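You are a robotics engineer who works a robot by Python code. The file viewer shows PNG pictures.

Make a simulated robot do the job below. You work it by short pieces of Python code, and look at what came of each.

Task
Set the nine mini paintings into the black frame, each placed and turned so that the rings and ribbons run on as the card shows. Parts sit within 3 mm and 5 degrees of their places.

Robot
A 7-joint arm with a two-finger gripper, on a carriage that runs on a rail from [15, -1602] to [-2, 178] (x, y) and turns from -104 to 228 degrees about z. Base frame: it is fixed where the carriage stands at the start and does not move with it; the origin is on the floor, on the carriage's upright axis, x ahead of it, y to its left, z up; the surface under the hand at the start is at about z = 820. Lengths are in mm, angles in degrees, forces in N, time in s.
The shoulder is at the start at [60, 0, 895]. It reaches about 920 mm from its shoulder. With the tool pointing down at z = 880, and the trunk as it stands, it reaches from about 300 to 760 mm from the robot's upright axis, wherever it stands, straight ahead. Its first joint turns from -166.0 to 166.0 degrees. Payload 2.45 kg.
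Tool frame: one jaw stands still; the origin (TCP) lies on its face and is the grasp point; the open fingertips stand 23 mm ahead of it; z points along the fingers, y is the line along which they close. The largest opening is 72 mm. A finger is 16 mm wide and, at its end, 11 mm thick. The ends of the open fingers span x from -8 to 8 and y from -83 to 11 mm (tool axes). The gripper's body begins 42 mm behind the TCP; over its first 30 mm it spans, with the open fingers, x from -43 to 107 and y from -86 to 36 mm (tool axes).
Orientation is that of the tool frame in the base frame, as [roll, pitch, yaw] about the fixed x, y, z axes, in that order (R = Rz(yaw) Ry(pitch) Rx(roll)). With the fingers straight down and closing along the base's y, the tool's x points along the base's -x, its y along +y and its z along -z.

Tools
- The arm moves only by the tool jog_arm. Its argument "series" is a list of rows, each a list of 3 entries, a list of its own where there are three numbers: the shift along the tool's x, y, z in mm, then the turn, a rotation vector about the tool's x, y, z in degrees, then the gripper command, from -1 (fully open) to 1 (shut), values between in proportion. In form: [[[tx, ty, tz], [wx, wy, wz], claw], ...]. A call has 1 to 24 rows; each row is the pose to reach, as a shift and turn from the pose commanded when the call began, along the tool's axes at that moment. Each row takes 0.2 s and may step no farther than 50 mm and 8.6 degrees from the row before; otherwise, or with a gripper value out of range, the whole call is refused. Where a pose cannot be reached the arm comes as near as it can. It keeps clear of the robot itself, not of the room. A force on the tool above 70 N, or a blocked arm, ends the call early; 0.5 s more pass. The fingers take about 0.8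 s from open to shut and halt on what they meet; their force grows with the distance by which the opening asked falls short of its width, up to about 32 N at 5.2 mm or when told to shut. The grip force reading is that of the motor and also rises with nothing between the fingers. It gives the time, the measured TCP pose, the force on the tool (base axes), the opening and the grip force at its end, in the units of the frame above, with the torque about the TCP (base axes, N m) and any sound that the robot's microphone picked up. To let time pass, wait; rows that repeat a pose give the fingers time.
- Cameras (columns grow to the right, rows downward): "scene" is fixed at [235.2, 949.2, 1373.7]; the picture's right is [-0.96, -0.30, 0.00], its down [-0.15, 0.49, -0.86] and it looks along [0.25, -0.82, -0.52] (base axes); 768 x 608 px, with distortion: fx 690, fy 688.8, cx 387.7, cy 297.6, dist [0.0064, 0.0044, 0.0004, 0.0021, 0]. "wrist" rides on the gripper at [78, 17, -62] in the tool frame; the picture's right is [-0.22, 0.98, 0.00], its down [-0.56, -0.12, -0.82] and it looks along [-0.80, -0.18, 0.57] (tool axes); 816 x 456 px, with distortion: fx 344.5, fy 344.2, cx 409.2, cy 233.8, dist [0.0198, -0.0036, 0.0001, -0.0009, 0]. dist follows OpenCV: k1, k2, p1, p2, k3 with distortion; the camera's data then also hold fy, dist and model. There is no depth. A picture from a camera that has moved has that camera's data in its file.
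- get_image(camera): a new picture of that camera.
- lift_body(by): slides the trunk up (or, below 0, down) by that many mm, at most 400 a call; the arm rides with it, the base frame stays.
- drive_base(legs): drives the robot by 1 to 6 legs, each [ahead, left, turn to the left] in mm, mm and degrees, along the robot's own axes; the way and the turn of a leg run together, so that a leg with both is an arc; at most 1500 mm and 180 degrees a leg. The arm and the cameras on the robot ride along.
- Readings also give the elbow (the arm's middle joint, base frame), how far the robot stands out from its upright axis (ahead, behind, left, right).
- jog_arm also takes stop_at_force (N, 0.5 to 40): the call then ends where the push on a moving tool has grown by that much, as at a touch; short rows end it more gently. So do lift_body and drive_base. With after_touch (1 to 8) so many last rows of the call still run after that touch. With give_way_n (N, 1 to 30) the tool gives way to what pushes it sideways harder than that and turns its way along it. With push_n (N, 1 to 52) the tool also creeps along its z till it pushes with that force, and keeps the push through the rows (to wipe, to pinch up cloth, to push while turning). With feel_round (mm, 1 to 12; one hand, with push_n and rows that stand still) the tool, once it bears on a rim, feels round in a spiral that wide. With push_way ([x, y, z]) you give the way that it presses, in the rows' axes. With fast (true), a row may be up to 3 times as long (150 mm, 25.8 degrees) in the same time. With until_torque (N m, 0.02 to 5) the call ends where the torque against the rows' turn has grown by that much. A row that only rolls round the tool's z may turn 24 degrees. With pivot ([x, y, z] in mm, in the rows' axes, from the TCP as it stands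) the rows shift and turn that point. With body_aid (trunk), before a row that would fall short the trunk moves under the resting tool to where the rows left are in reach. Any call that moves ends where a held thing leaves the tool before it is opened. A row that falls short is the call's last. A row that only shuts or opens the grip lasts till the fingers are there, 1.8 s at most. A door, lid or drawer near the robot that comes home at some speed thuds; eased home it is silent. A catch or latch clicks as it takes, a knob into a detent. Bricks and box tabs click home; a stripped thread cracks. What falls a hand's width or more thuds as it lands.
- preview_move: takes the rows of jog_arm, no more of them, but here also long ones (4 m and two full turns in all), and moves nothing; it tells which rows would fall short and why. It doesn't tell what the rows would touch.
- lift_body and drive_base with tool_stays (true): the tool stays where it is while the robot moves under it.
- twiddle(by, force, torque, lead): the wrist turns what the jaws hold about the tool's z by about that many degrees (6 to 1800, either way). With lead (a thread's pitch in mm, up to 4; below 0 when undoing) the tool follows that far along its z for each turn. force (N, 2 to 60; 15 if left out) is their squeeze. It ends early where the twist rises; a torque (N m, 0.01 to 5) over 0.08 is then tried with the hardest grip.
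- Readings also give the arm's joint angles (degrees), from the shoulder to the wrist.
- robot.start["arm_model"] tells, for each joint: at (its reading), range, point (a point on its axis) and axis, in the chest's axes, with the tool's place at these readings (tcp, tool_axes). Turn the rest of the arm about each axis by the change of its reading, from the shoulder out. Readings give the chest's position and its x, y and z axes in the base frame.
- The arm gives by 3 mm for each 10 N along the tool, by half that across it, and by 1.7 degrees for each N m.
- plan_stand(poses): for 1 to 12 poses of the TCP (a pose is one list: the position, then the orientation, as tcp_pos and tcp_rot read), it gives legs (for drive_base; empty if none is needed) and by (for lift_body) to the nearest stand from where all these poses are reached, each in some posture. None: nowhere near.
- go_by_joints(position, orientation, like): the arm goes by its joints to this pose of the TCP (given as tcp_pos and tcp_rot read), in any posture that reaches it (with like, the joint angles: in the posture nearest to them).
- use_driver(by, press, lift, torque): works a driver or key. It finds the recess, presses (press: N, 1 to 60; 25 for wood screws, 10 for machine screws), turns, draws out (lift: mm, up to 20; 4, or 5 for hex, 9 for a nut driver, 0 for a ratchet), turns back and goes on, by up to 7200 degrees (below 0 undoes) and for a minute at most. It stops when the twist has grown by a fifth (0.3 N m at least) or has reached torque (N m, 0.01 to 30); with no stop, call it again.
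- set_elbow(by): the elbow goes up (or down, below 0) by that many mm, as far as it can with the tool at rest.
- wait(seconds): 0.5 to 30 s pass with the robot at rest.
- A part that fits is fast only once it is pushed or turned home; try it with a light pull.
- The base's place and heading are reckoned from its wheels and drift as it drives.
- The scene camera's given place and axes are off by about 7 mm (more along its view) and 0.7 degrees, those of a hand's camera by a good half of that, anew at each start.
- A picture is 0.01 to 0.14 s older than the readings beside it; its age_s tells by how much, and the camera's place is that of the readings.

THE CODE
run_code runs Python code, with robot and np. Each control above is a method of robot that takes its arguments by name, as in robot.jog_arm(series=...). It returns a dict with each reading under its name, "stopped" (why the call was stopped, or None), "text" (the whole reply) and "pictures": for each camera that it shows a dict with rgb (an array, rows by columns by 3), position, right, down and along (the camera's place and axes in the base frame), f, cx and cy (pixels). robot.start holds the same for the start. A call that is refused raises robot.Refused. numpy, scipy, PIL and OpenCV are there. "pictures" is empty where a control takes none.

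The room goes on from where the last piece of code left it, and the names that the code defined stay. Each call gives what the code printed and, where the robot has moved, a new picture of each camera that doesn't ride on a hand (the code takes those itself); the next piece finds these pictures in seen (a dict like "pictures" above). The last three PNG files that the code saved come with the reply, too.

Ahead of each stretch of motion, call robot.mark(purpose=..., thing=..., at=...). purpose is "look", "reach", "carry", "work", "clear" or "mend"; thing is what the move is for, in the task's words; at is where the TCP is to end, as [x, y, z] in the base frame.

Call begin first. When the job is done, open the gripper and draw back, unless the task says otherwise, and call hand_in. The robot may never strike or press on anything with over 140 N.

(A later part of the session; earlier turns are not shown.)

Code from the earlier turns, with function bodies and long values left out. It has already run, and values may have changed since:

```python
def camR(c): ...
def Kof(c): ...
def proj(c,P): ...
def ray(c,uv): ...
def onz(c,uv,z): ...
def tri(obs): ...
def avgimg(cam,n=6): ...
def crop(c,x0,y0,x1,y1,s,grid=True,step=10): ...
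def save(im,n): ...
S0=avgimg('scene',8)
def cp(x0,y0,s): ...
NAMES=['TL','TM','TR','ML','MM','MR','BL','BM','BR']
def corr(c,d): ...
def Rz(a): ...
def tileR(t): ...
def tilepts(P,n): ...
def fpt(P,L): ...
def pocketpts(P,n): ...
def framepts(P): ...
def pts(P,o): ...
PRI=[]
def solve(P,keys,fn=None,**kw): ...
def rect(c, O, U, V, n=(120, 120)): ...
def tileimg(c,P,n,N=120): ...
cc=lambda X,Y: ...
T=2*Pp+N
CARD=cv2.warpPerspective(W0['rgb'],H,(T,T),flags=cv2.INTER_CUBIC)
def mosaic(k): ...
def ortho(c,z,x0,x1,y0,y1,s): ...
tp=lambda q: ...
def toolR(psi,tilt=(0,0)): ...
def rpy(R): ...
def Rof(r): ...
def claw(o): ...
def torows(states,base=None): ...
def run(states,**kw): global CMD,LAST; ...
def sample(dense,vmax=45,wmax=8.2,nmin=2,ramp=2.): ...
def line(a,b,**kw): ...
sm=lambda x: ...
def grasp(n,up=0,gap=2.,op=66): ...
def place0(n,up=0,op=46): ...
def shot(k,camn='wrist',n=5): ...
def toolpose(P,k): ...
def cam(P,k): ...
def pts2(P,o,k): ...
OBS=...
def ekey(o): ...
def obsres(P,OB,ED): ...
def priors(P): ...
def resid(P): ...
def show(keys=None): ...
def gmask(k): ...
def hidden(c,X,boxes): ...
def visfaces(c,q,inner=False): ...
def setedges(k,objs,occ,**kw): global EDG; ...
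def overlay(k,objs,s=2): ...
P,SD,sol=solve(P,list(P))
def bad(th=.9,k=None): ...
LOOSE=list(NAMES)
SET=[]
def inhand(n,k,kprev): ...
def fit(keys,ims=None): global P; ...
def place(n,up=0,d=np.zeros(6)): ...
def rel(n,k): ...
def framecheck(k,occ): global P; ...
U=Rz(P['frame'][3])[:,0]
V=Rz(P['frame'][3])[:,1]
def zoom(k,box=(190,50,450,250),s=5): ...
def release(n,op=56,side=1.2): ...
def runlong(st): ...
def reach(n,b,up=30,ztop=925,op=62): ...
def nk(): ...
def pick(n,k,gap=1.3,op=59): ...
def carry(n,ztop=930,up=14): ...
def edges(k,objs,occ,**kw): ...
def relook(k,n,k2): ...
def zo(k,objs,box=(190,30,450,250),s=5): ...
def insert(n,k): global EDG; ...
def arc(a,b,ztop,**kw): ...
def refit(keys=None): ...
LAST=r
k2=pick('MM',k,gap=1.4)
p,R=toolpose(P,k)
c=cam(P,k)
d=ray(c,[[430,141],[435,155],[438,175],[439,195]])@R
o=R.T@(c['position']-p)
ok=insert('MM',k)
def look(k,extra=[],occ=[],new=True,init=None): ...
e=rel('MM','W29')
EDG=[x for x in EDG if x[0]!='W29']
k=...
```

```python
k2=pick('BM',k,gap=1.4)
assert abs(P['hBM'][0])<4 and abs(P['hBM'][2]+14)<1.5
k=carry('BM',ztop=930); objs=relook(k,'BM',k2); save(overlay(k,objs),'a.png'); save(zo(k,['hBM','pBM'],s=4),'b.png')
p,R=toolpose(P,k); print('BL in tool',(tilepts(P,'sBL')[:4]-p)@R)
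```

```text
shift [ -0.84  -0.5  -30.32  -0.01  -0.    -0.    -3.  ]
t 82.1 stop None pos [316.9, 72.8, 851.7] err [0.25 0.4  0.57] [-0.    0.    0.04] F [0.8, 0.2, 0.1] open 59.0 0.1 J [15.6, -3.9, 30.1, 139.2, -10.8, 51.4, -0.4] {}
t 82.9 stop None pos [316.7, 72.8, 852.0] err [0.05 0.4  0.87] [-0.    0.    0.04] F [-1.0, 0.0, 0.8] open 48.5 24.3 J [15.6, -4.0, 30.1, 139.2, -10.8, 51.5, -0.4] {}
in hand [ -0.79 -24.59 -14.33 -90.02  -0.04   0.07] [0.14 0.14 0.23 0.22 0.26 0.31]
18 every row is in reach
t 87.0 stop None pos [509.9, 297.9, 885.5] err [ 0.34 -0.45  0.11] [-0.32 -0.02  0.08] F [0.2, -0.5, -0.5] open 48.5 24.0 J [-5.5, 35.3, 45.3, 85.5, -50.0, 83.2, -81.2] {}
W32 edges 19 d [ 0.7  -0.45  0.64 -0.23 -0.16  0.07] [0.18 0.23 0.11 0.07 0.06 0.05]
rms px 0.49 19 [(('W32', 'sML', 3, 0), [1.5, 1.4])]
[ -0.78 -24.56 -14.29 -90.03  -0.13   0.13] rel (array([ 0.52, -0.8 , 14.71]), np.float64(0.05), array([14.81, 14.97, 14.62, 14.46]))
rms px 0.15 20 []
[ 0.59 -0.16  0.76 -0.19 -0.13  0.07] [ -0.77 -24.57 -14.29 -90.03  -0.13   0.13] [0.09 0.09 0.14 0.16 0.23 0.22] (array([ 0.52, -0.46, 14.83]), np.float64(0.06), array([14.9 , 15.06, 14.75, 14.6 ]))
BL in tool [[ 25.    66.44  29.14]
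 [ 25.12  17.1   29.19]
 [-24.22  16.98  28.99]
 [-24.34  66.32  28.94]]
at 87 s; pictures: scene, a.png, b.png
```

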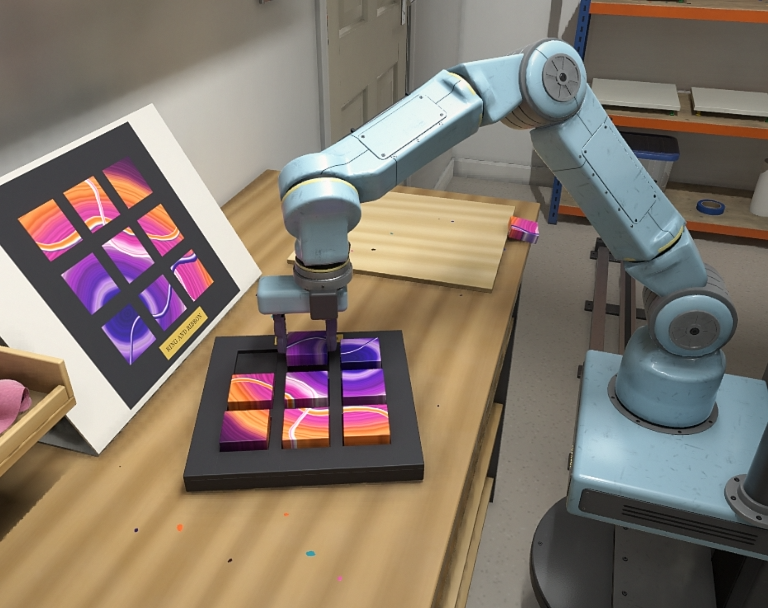

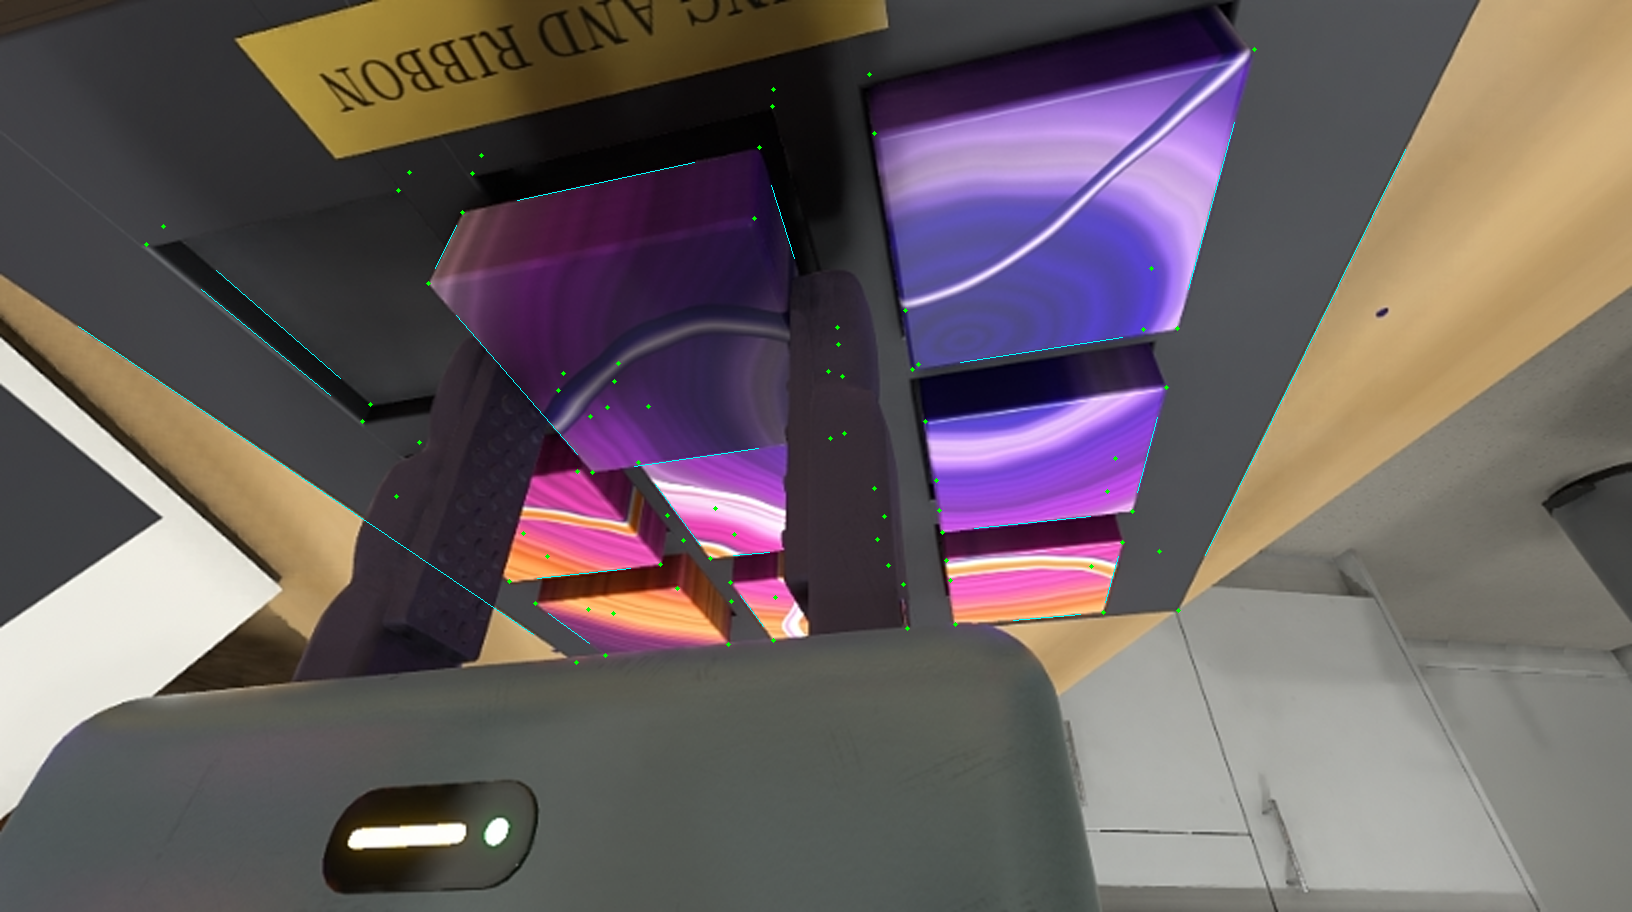

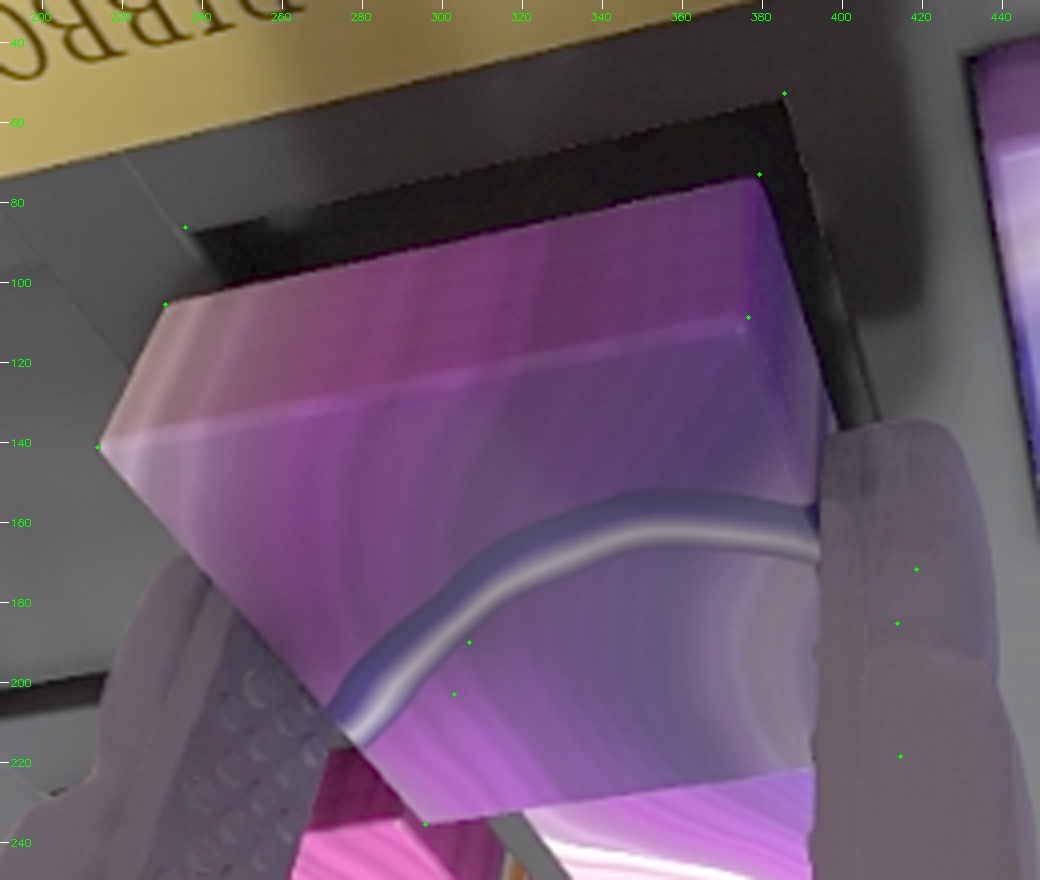

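```python
P['d'+k][:2]*=.8; P['d'+k][:3]-=.3*V; P['d'+k][2]-=.3
ok=insert('BM',k); print(ok)
if ok:
    b=release('BM'); r=reach('BR',b); k=nk(); objs=look(k); refit(); setedges(k,LOOSE,LOOSE,rng=2.5); refit(); show(['BR','d'+k]); save(overlay(k,objs),'a.png')
    print(robot.preview_move(series=torows([grasp('BR')]))['text'])
```

```text
shift [ -0.58   0.4  -15.4   -0.06   0.     0.     0.  ]
t 88.3 stop None pos [509.5, 300.5, 871.0] err [0.53 1.75 1.01] [-0.06 -0.13  0.04] F [1.2, 0.1, 2.7] open 48.5 24.3 J [-5.4, 36.0, 45.1, 87.3, -49.6, 80.3, -79.2] {}
[0.1, 0.01, -0.01]
W33 edges 14 d [ 1.09 -0.3   1.66 -0.06 -0.11  0.13] [0.13 0.17 0.08 0.06 0.05 0.06]
rms px 0.33 14 []
seated (array([ 0.55, -0.12,  0.33]), np.float64(0.05), array([0.34, 0.52, 0.33, 0.15]))
True
t 88.9 stop None pos [509.8, 298.7, 869.3] err [ 0.83 -0.05 -0.69] [-0.06 -0.13 -0.06] F [-1.0, -0.3, 0.7] open 56.3 0.0 J [-5.4, 36.0, 45.1, 87.4, -49.5, 80.1, -79.0] {}
17 every row is in reach
t 92.7 stop None pos [310.3, -155.4, 882.7] err [ 0.7  -1.77 -0.49] [0.03 0.1  0.02] F [0.2, 0.1, -0.1] open 62.3 0.1 J [45.8, -7.1, 8.9, 136.5, -0.1, 48.3, -68.8] {}
W34 edges 5 d [ 0.63 -0.04  0.66 -0.04 -0.05  0.04] [0.19 0.15 0.19 0.11 0.12 0.11]
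rms px 0.15 5 []
BR [ 323.59 -179.96  841.18   10.51   -0.02  -12.26] [0.09 0.14 0.12 0.18 0.34 0.29]
dW34 [ 0.57 -0.06  0.77 -0.04 -0.02  0.05] [0.2  0.2  0.22 0.12 0.12 0.11]
every row is in reach
at 93 s; pictures: scene, b.png, a.png
```

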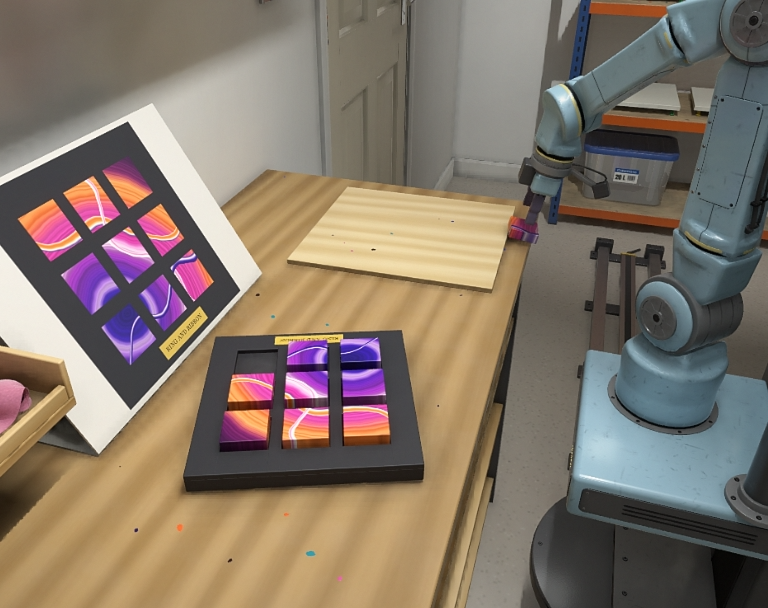

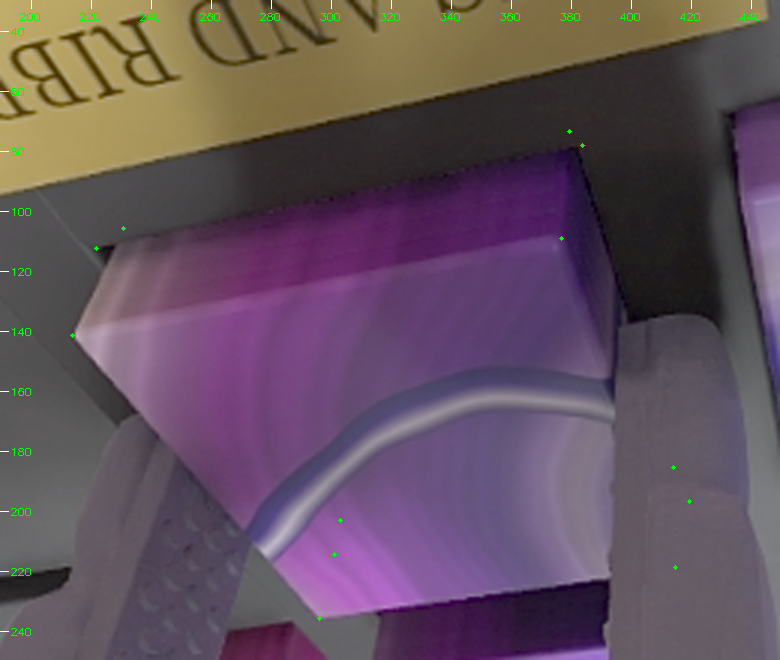

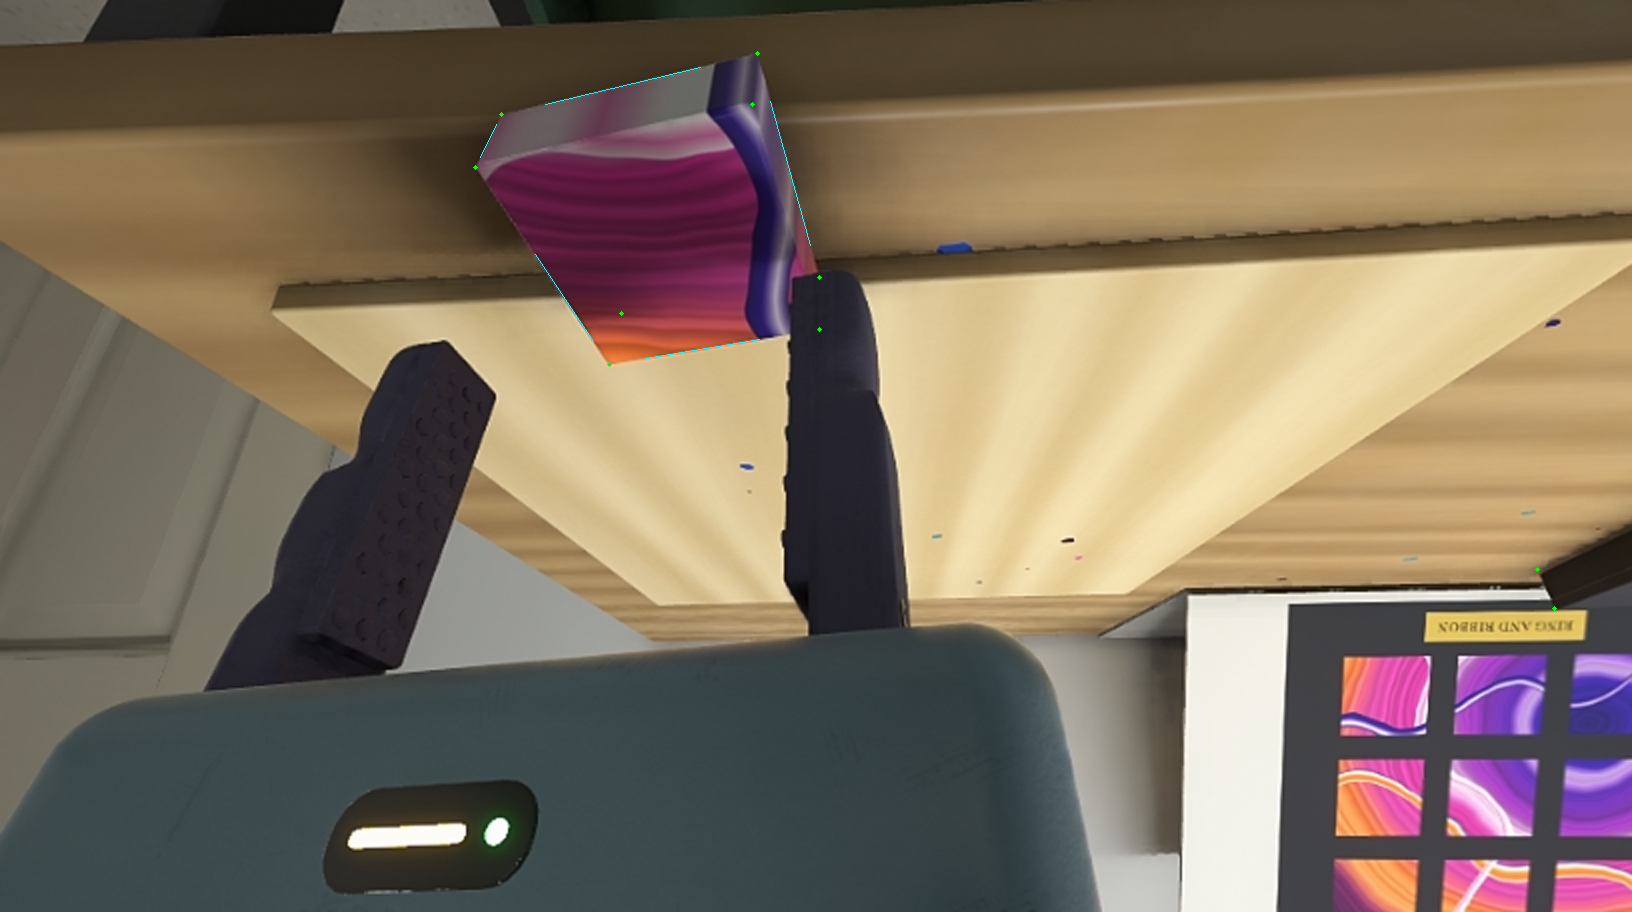

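```python
k2=pick('BR',k,gap=1.4)
assert abs(P['hBR'][5])<2.5 and abs(P['hBR'][0])<4 and abs(P['hBR'][2]+14)<1.5
k=carry('BR',ztop=930); objs=relook(k,'BR',k2); save(overlay(k,objs),'a.png'); save(zo(k,['hBR','pBR'],s=4),'b.png')
p,R=toolpose(P,k); print('MR in tool',(tilepts(P,'sMR')[:4]-p)@R)
```

```text
shift [  5.81  -0.63 -30.11  -0.09   0.08  -0.14  -3.  ]
t 93.7 stop None pos [317.0, -153.7, 852.3] err [ 1.6   0.56 -0.78] [0.03 0.26 0.12] F [-0.1, 0.2, 0.0] open 58.7 0.0 J [45.0, -3.3, 9.4, 139.3, 2.7, 40.4, -66.8] {}
t 94.4 stop None pos [316.6, -153.9, 852.2] err [ 1.2   0.36 -0.88] [ 0.2  -0.12  0.24] F [-0.6, 0.1, 0.2] open 48.8 24.6 J [45.0, -3.4, 9.1, 139.6, 3.6, 40.1, -67.7] {}
in hand [ -0.22 -24.6  -13.66  -0.04   0.05   0.08] [0.14 0.14 0.22 0.22 0.26 0.39]
17 every row is in reach
t 98.3 stop None pos [586.7, 354.9, 885.4] err [1.51 1.03 0.68] [-0.06 -0.13 -0.13] F [-0.1, -0.3, -0.3] open 48.8 24.1 J [-18.3, 47.7, 35.8, 57.8, -56.0, 97.7, -3.0] {}
W36 edges 12 d [ 1.28 -0.44  0.24  0.15 -0.42 -0.22] [0.13 0.09 0.13 0.1  0.19 0.1 ]
rms px 0.64 12 [(('W36', 'sMR', 1, 2), [-2.1, -1.8])]
[ -0.2  -24.61 -13.68  -0.09  -0.03  -0.  ] rel (array([ 1.22, -0.92, 14.23]), np.float64(-0.28), array([14.05, 14.44, 14.4 , 14.02]))
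rms px 0.2 12 []
[ 1.54  0.33  0.17  0.01 -0.12 -0.04] [ -0.2  -24.61 -13.68  -0.09  -0.03  -0.  ] [0.09 0.09 0.13 0.16 0.22 0.24] (array([ 1.64, -0.31, 14.17]), np.float64(-0.09), array([14.14, 14.24, 14.19, 14.09]))
MR in tool [[ 27.73  16.91  27.75]
 [-21.61  16.85  27.85]
 [-21.67  66.18  27.81]
 [ 27.67  66.25  27.71]]
at 98 s; pictures: scene, a.png, b.png
```

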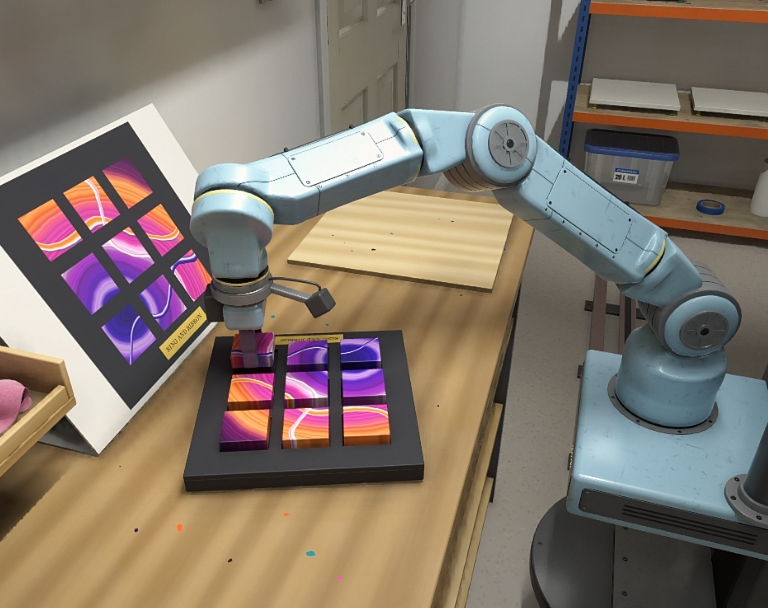

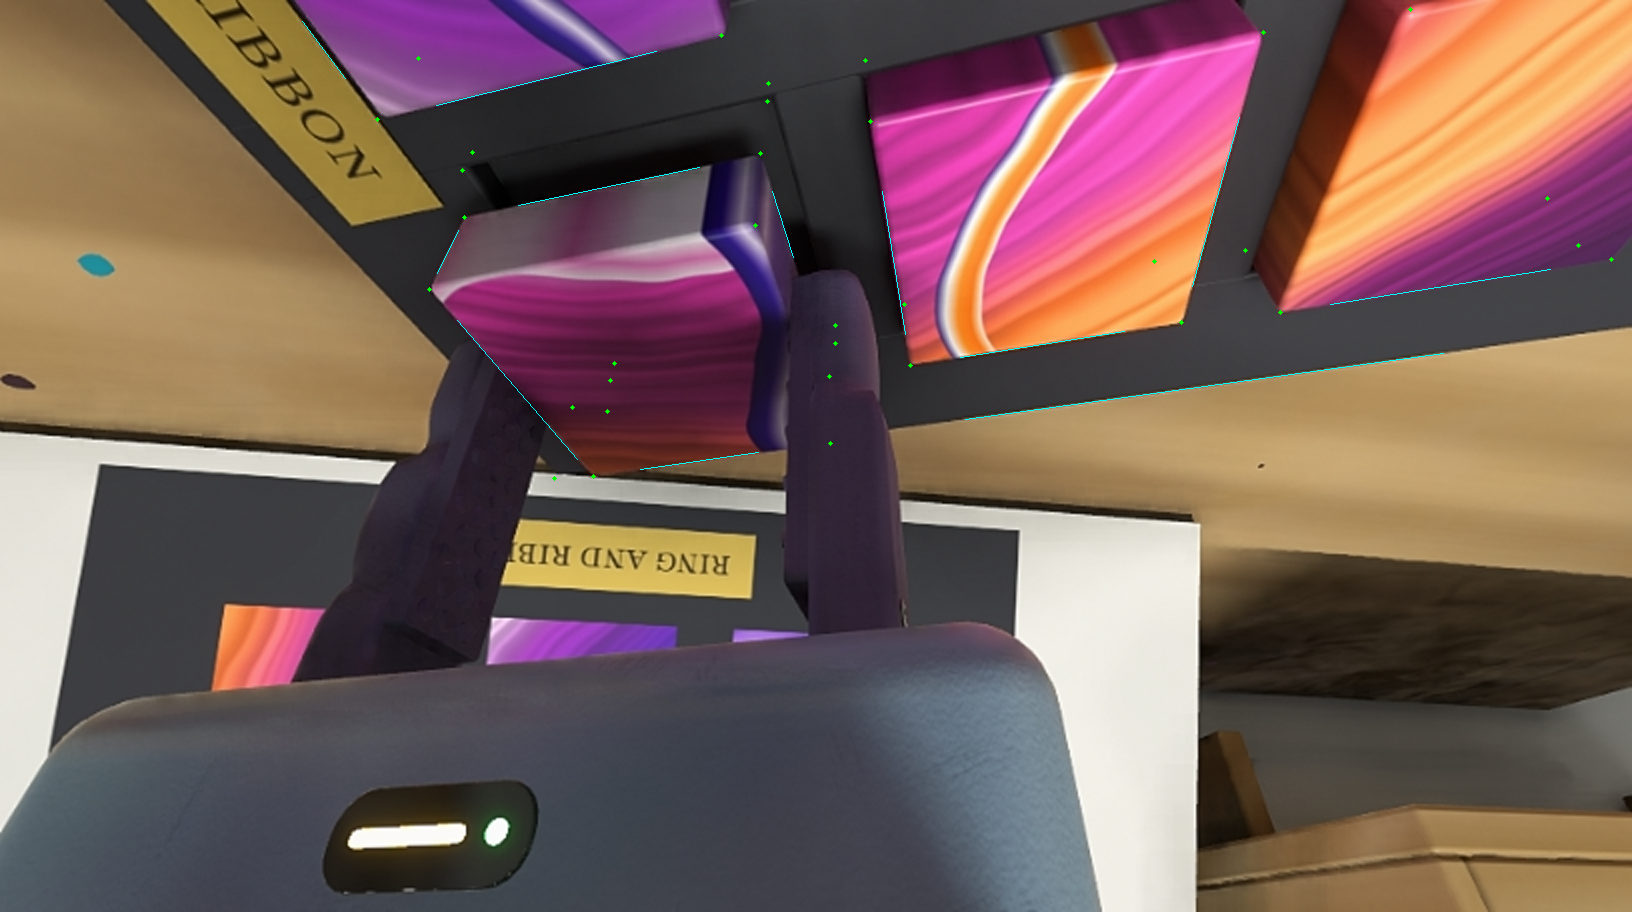

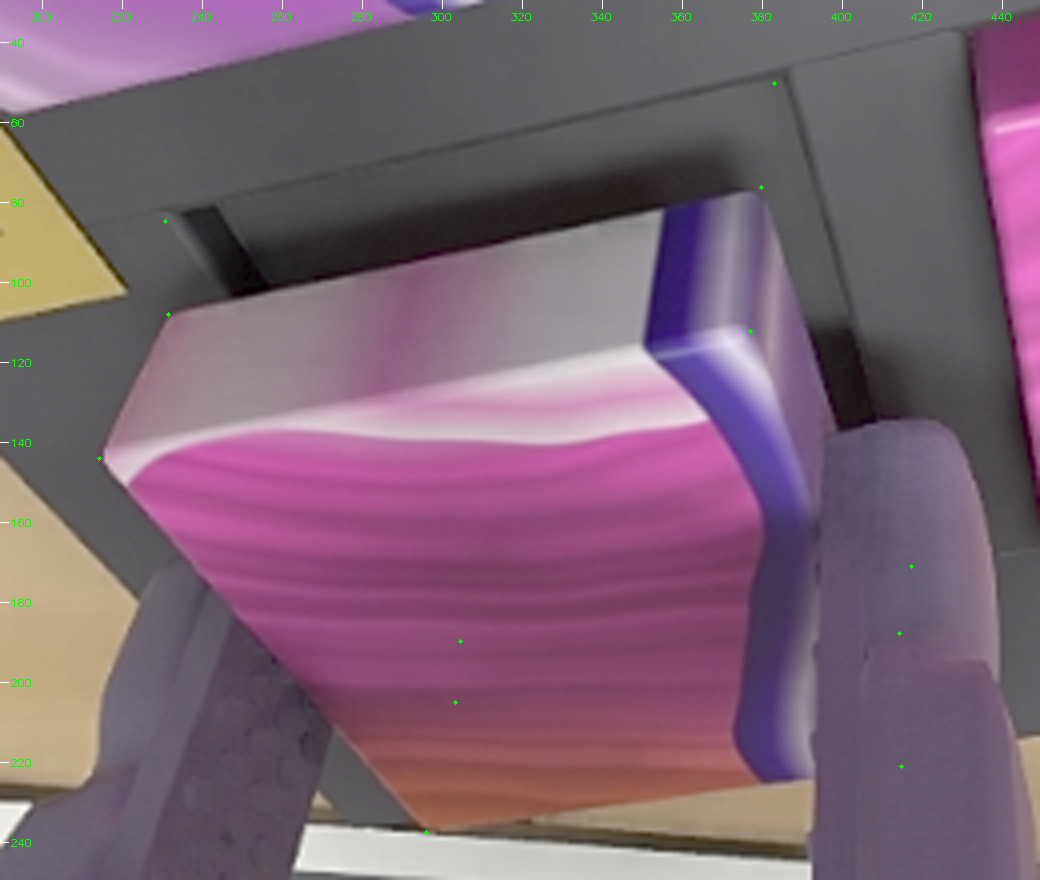

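```python
z=cp(190,30,4)
OBS+=[(k,'pBR',0,z(175,216),.4),(k,'pBR',3,z(783,75),.4)]
fit(['d'+k]+['s'+m for m in SET]); print(P['d'+k],rel('BR',k))
P['d'+k][:2]*=.85
ok=insert('BR',k); print(ok)
def finish():
    b=release('BR')
    end=np.array([400.,215,1060,40,0,0,72]); robot.mark(purpose='clear',thing='black frame',at=end[:3].tolist())
    t=np.linspace(0,1,300); D=b+(end-b)*sm((t-.12)/.88)[:,None]; D[:,2]=b[2]+(end[2]-b[2])*np.sin(t*np.pi/2)
    return run(np.vstack([b,sample(D)]))
if ok:
    finish(); k=nk(); objs=look(k); save(overlay(k,objs),'a.png')
```

```text
[ 1.97 -0.17  0.53 -0.1  -0.09 -0.04] (array([ 1.82, -0.98, 14.57]), np.float64(-0.09), array([14.62, 14.65, 14.52, 14.48]))
shift [ -1.75   0.15 -15.41   0.09   0.     0.     0.  ]
t 99.4 stop None pos [584.5, 354.3, 870.4] err [1.06 0.29 1.1 ] [-0.06 -0.13 -0.23] F [0.0, 0.6, 3.4] open 48.8 23.7 J [-16.9, 48.3, 38.4, 60.4, -57.1, 95.3, -0.2] {}
[-0.03, 0.03, -0.02]
W37 edges 8 d [ 1.25 -0.64  1.87 -0.36  0.03 -0.05] [0.07 0.08 0.09 0.09 0.09 0.08]
rms px 0.38 8 []
seated (array([-0.67, -0.49,  0.58]), np.float64(-0.01), array([0.81, 0.67, 0.36, 0.5 ]))
True
t 100.0 stop None pos [585.3, 354.5, 867.9] err [ 1.86  0.49 -1.4 ] [-0.06 -0.13 -0.23] F [-0.1, 0.2, -0.6] open 56.0 0.1 J [-16.9, 48.4, 38.4, 60.6, -57.1, 95.2, 0.0] {}
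t 102.5 stop None pos [401.3, 214.3, 1057.7] err [ 1.3 -0.7 -2.3] [ 0.22  0.05 -0.1 ] F [-0.2, -1.0, -0.4] open 70.8 0.0 J [8.9, 7.6, 46.9, 89.6, -37.4, 102.7, -33.9] {}
W38 edges 32 d [ 1.16  0.01 -0.18 -0.04  0.04 -0.06] [0.34 0.28 0.34 0.06 0.07 0.05]
rms px 0.28 32 []
at 102 s; pictures: scene, b.png, a.png
```

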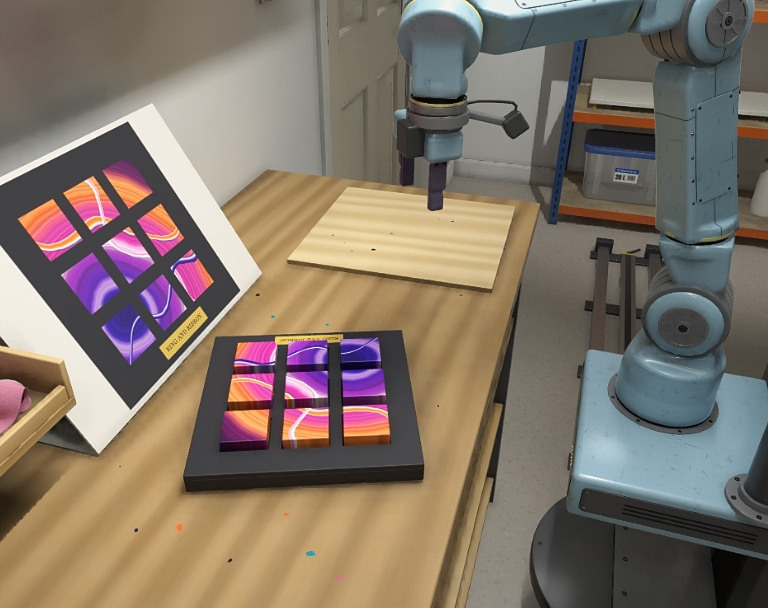

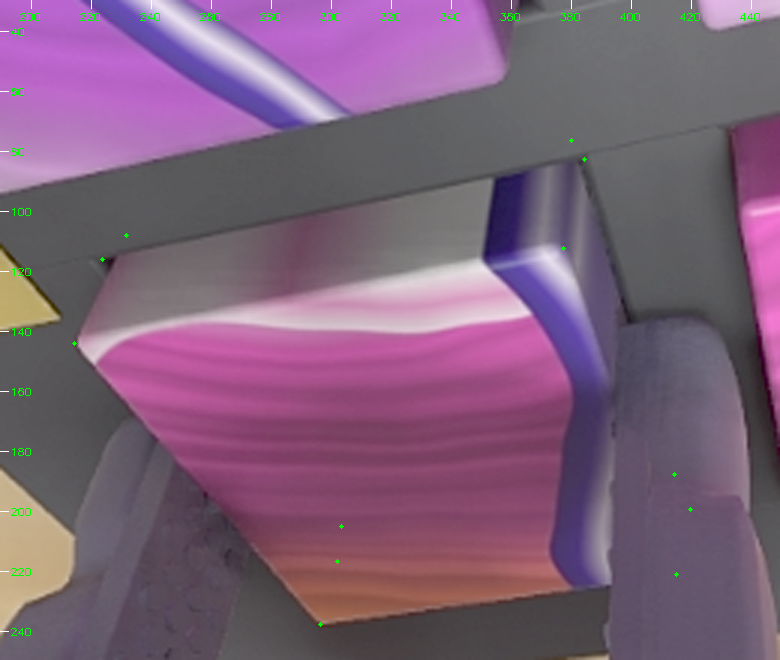

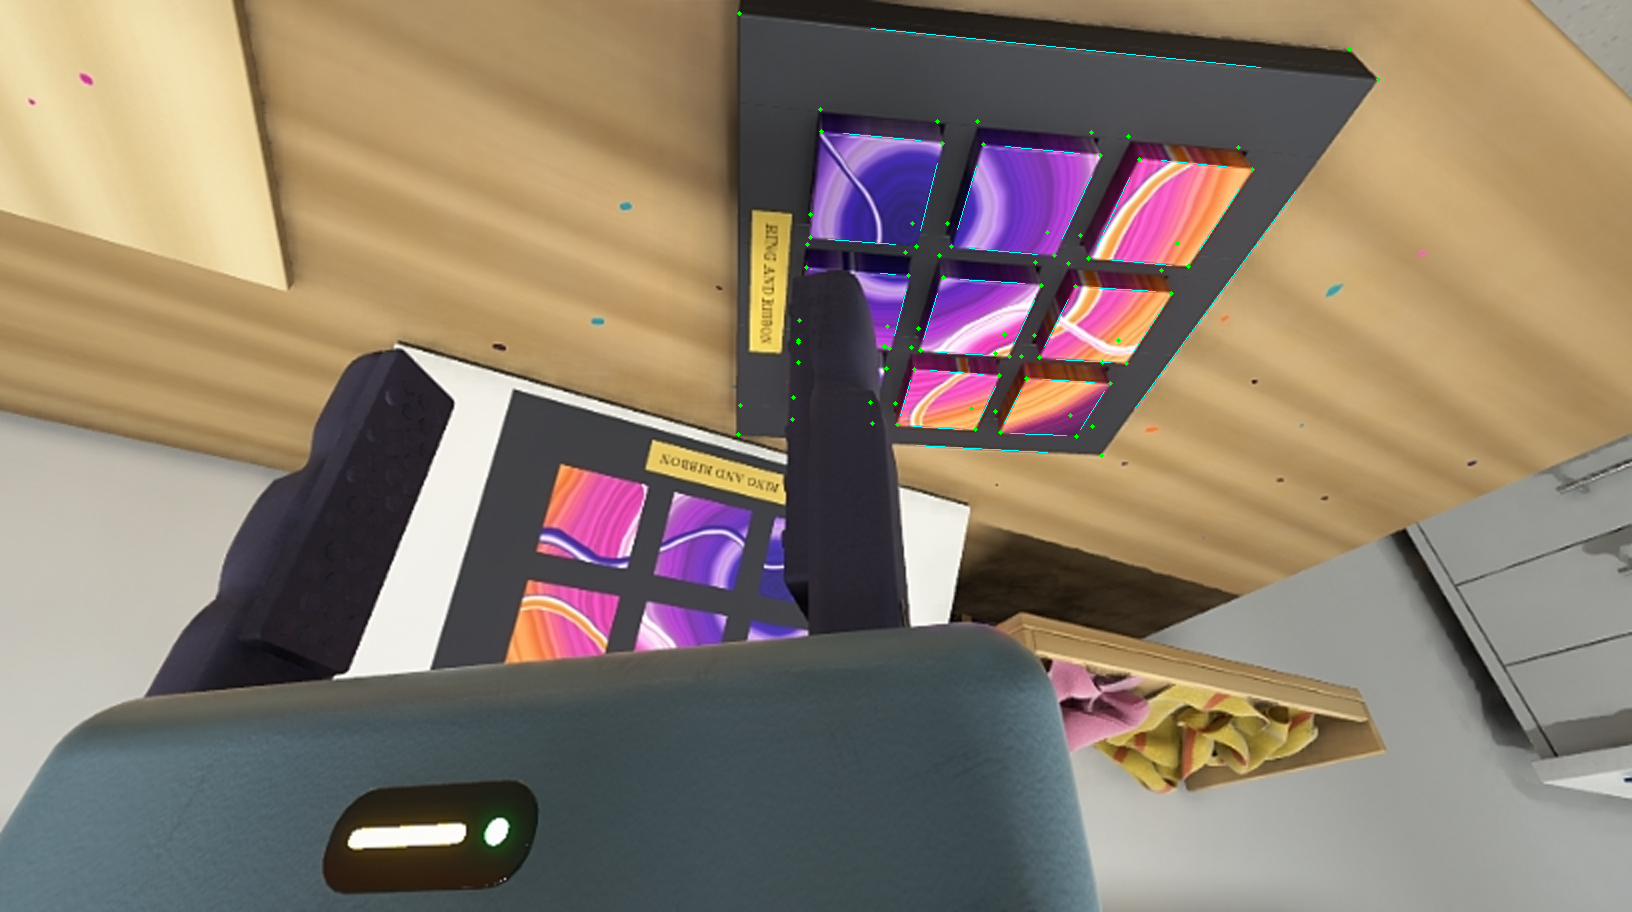

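```python
ks='S'+k[1:]; SF=shot(ks,'scene',8); SS=['s'+n for n in NAMES]
print(setedges(ks,SS+['F'],SS,rng=2.5)); framecheck(ks,SS)
SEATS=3.
PRI=PRI[:2]+[lambda P:np.concatenate([np.r_[(P['s'+n][:2]-pocketpts(P,n).mean(0)[:2])/5.,(P['s'+n][3]-P['frame'][3])/5.] for n in SET])]
fit(SS+['d'+k],[k,ks,'W36','W32']); bad(1,ks)
for n in NAMES:
    t=P['s'+n]; o=(t[:3]-pocketpts(P,n)[4:].mean(0)-[0,0,P['td'][1]])@Rz(P['frame'][3]); print(n,'offset',o,'yaw',round(t[3]-P['frame'][3],1),'tilt',t[4:],'sd',SD['s'+n])
c=cam(P,ks); zt=P['td'][1]-P['fd'][3]; h=125
top=rect(c,fpt(P,[-h,h,zt]),2*h*U,-2*h*V,(610,610))
cd=np.zeros((610,610,3),np.uint8)+65; cd[84:84+T,84:84+T]=CARD
save(np.hstack([cd,top]),'a.png'); save(crop(SF,170,315,440,505,5,False),'b.png')
save(np.clip(128+2*(SF['rgb'].astype(int)-S0['rgb']),0,255).astype(np.uint8),'c.png')
```

```text
31
[((0, 1), [0.12, 0.14]), ((1, 2), [0.24, 0.33]), ((2, 3), [0.17, 0.32]), ((3, 0), [0.12, 0.07])]
[((0, 1), [0.09, 0.12]), ((1, 2), [0.24, 0.34]), ((2, 3), [0.16, 0.32]), ((3, 0), [0.12, 0.08])]
rms px 0.2 31 []
TL offset [-0.56 -0.36  0.22] yaw -0.0 tilt [ 0.11 -0.74] sd [0.14 0.19 0.15 0.33 0.36 0.41]
TM offset [-0.35  0.11  0.15] yaw -0.0 tilt [-0.05 -0.48] sd [0.2  0.19 0.21 0.43 0.46 0.44]
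TR offset [ 0.18 -0.99  0.1 ] yaw 0.0 tilt [-0.12 -0.3 ] sd [0.25 0.21 0.2  0.44 0.39 0.38]
ML offset [-0.74 -0.38  0.19] yaw 0.0 tilt [-0.15 -0.31] sd [0.12 0.17 0.14 0.3  0.35 0.38]
MM offset [ 0.57 -0.79  0.27] yaw -0.0 tilt [-0.05 -0.23] sd [0.18 0.19 0.19 0.39 0.39 0.43]
MR offset [-1.13 -0.62  0.28] yaw -0.1 tilt [0.06 0.09] sd [0.22 0.11 0.16 0.21 0.34 0.34]
BL offset [ 0.21 -0.4   0.06] yaw 0.0 tilt [-0.33 -0.15] sd [0.12 0.17 0.15 0.25 0.4  0.37]
BM offset [0.51 0.01 0.32] yaw -0.5 tilt [-0.8  -0.61] sd [0.21 0.21 0.27 0.26 0.6  0.56]
BR offset [-0.35 -0.75  0.41] yaw -0.3 tilt [-0.78 -0.5 ] sd [1.76 2.73 2.31 1.46 0.83 1.3 ]
at 102 s; pictures: a.png, b.png, c.png
```

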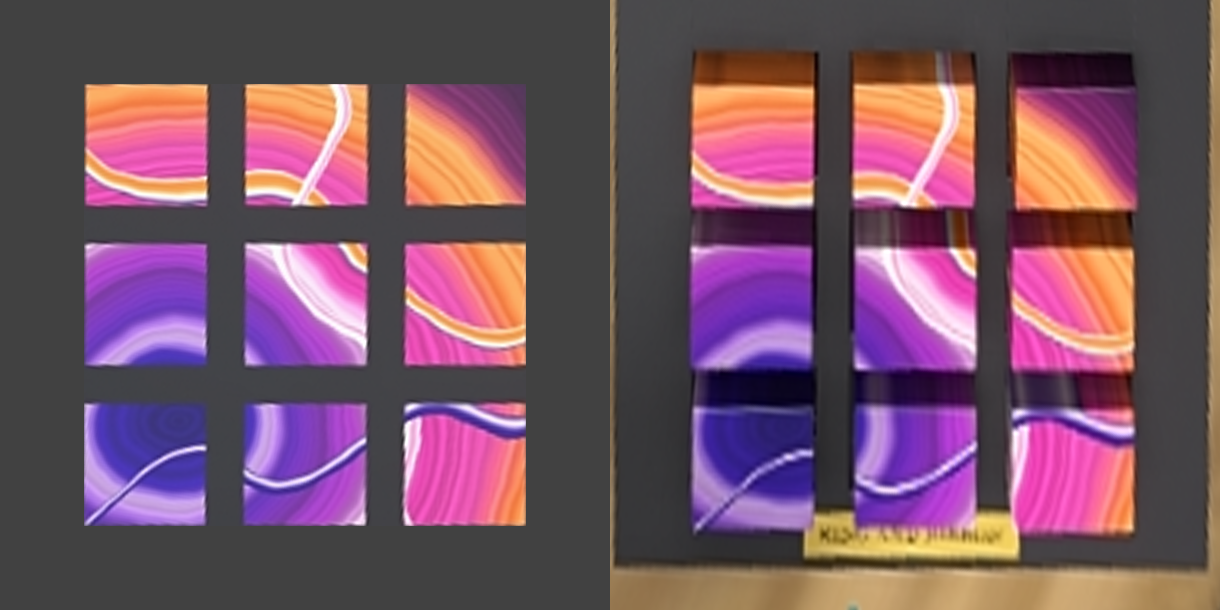

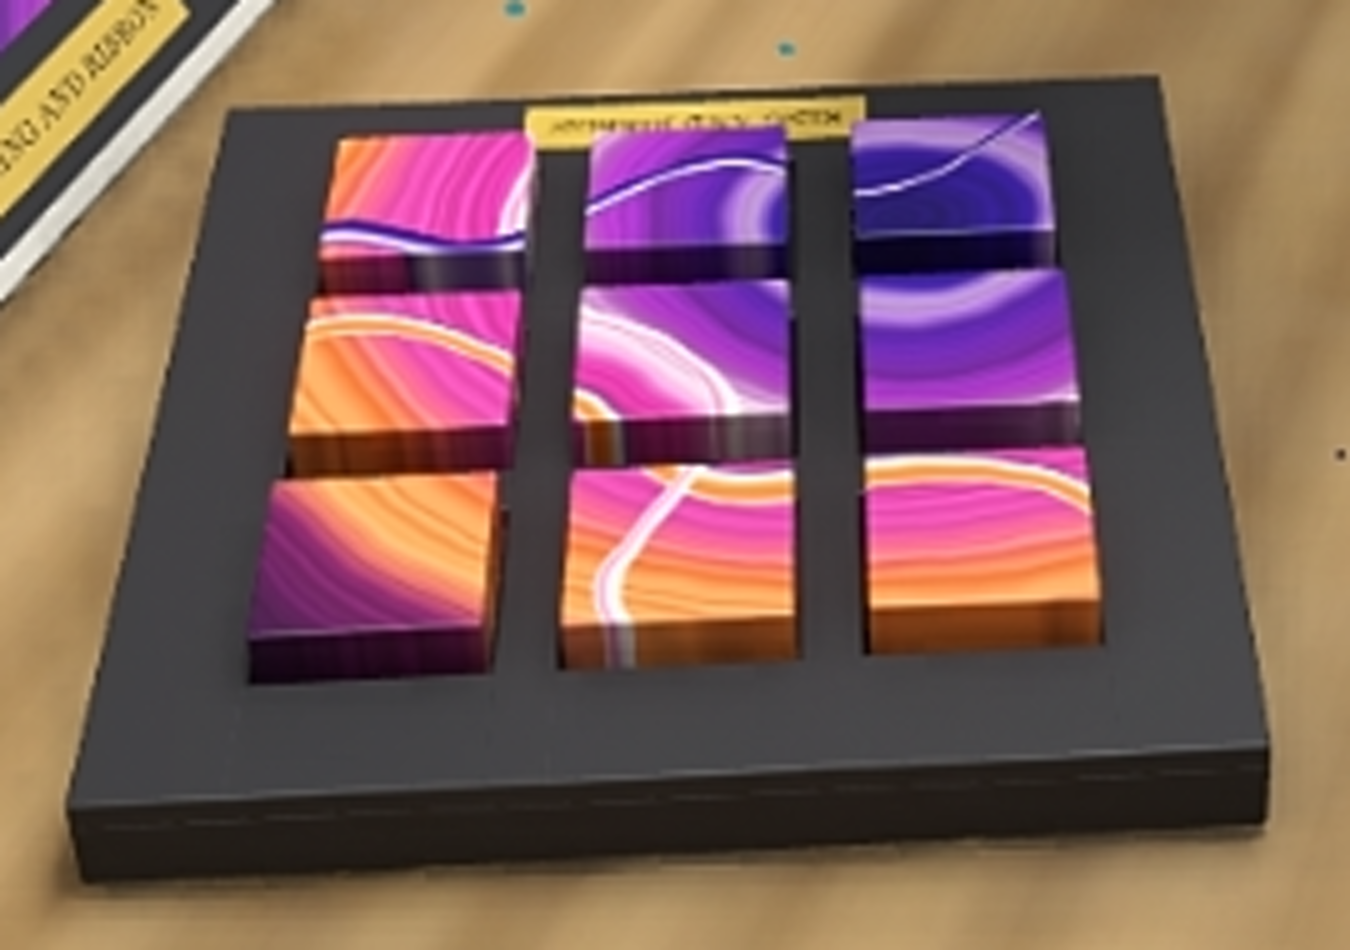

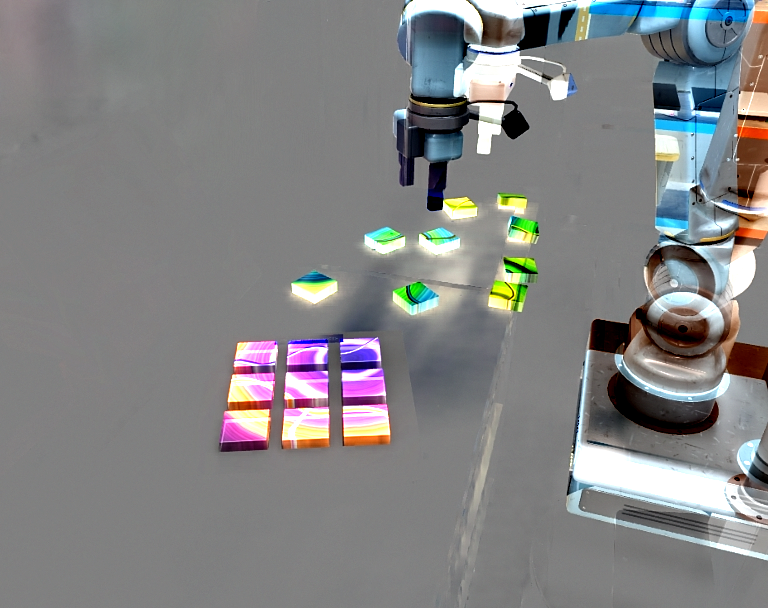

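Request:
hand_in()

```text
Handed in.
```

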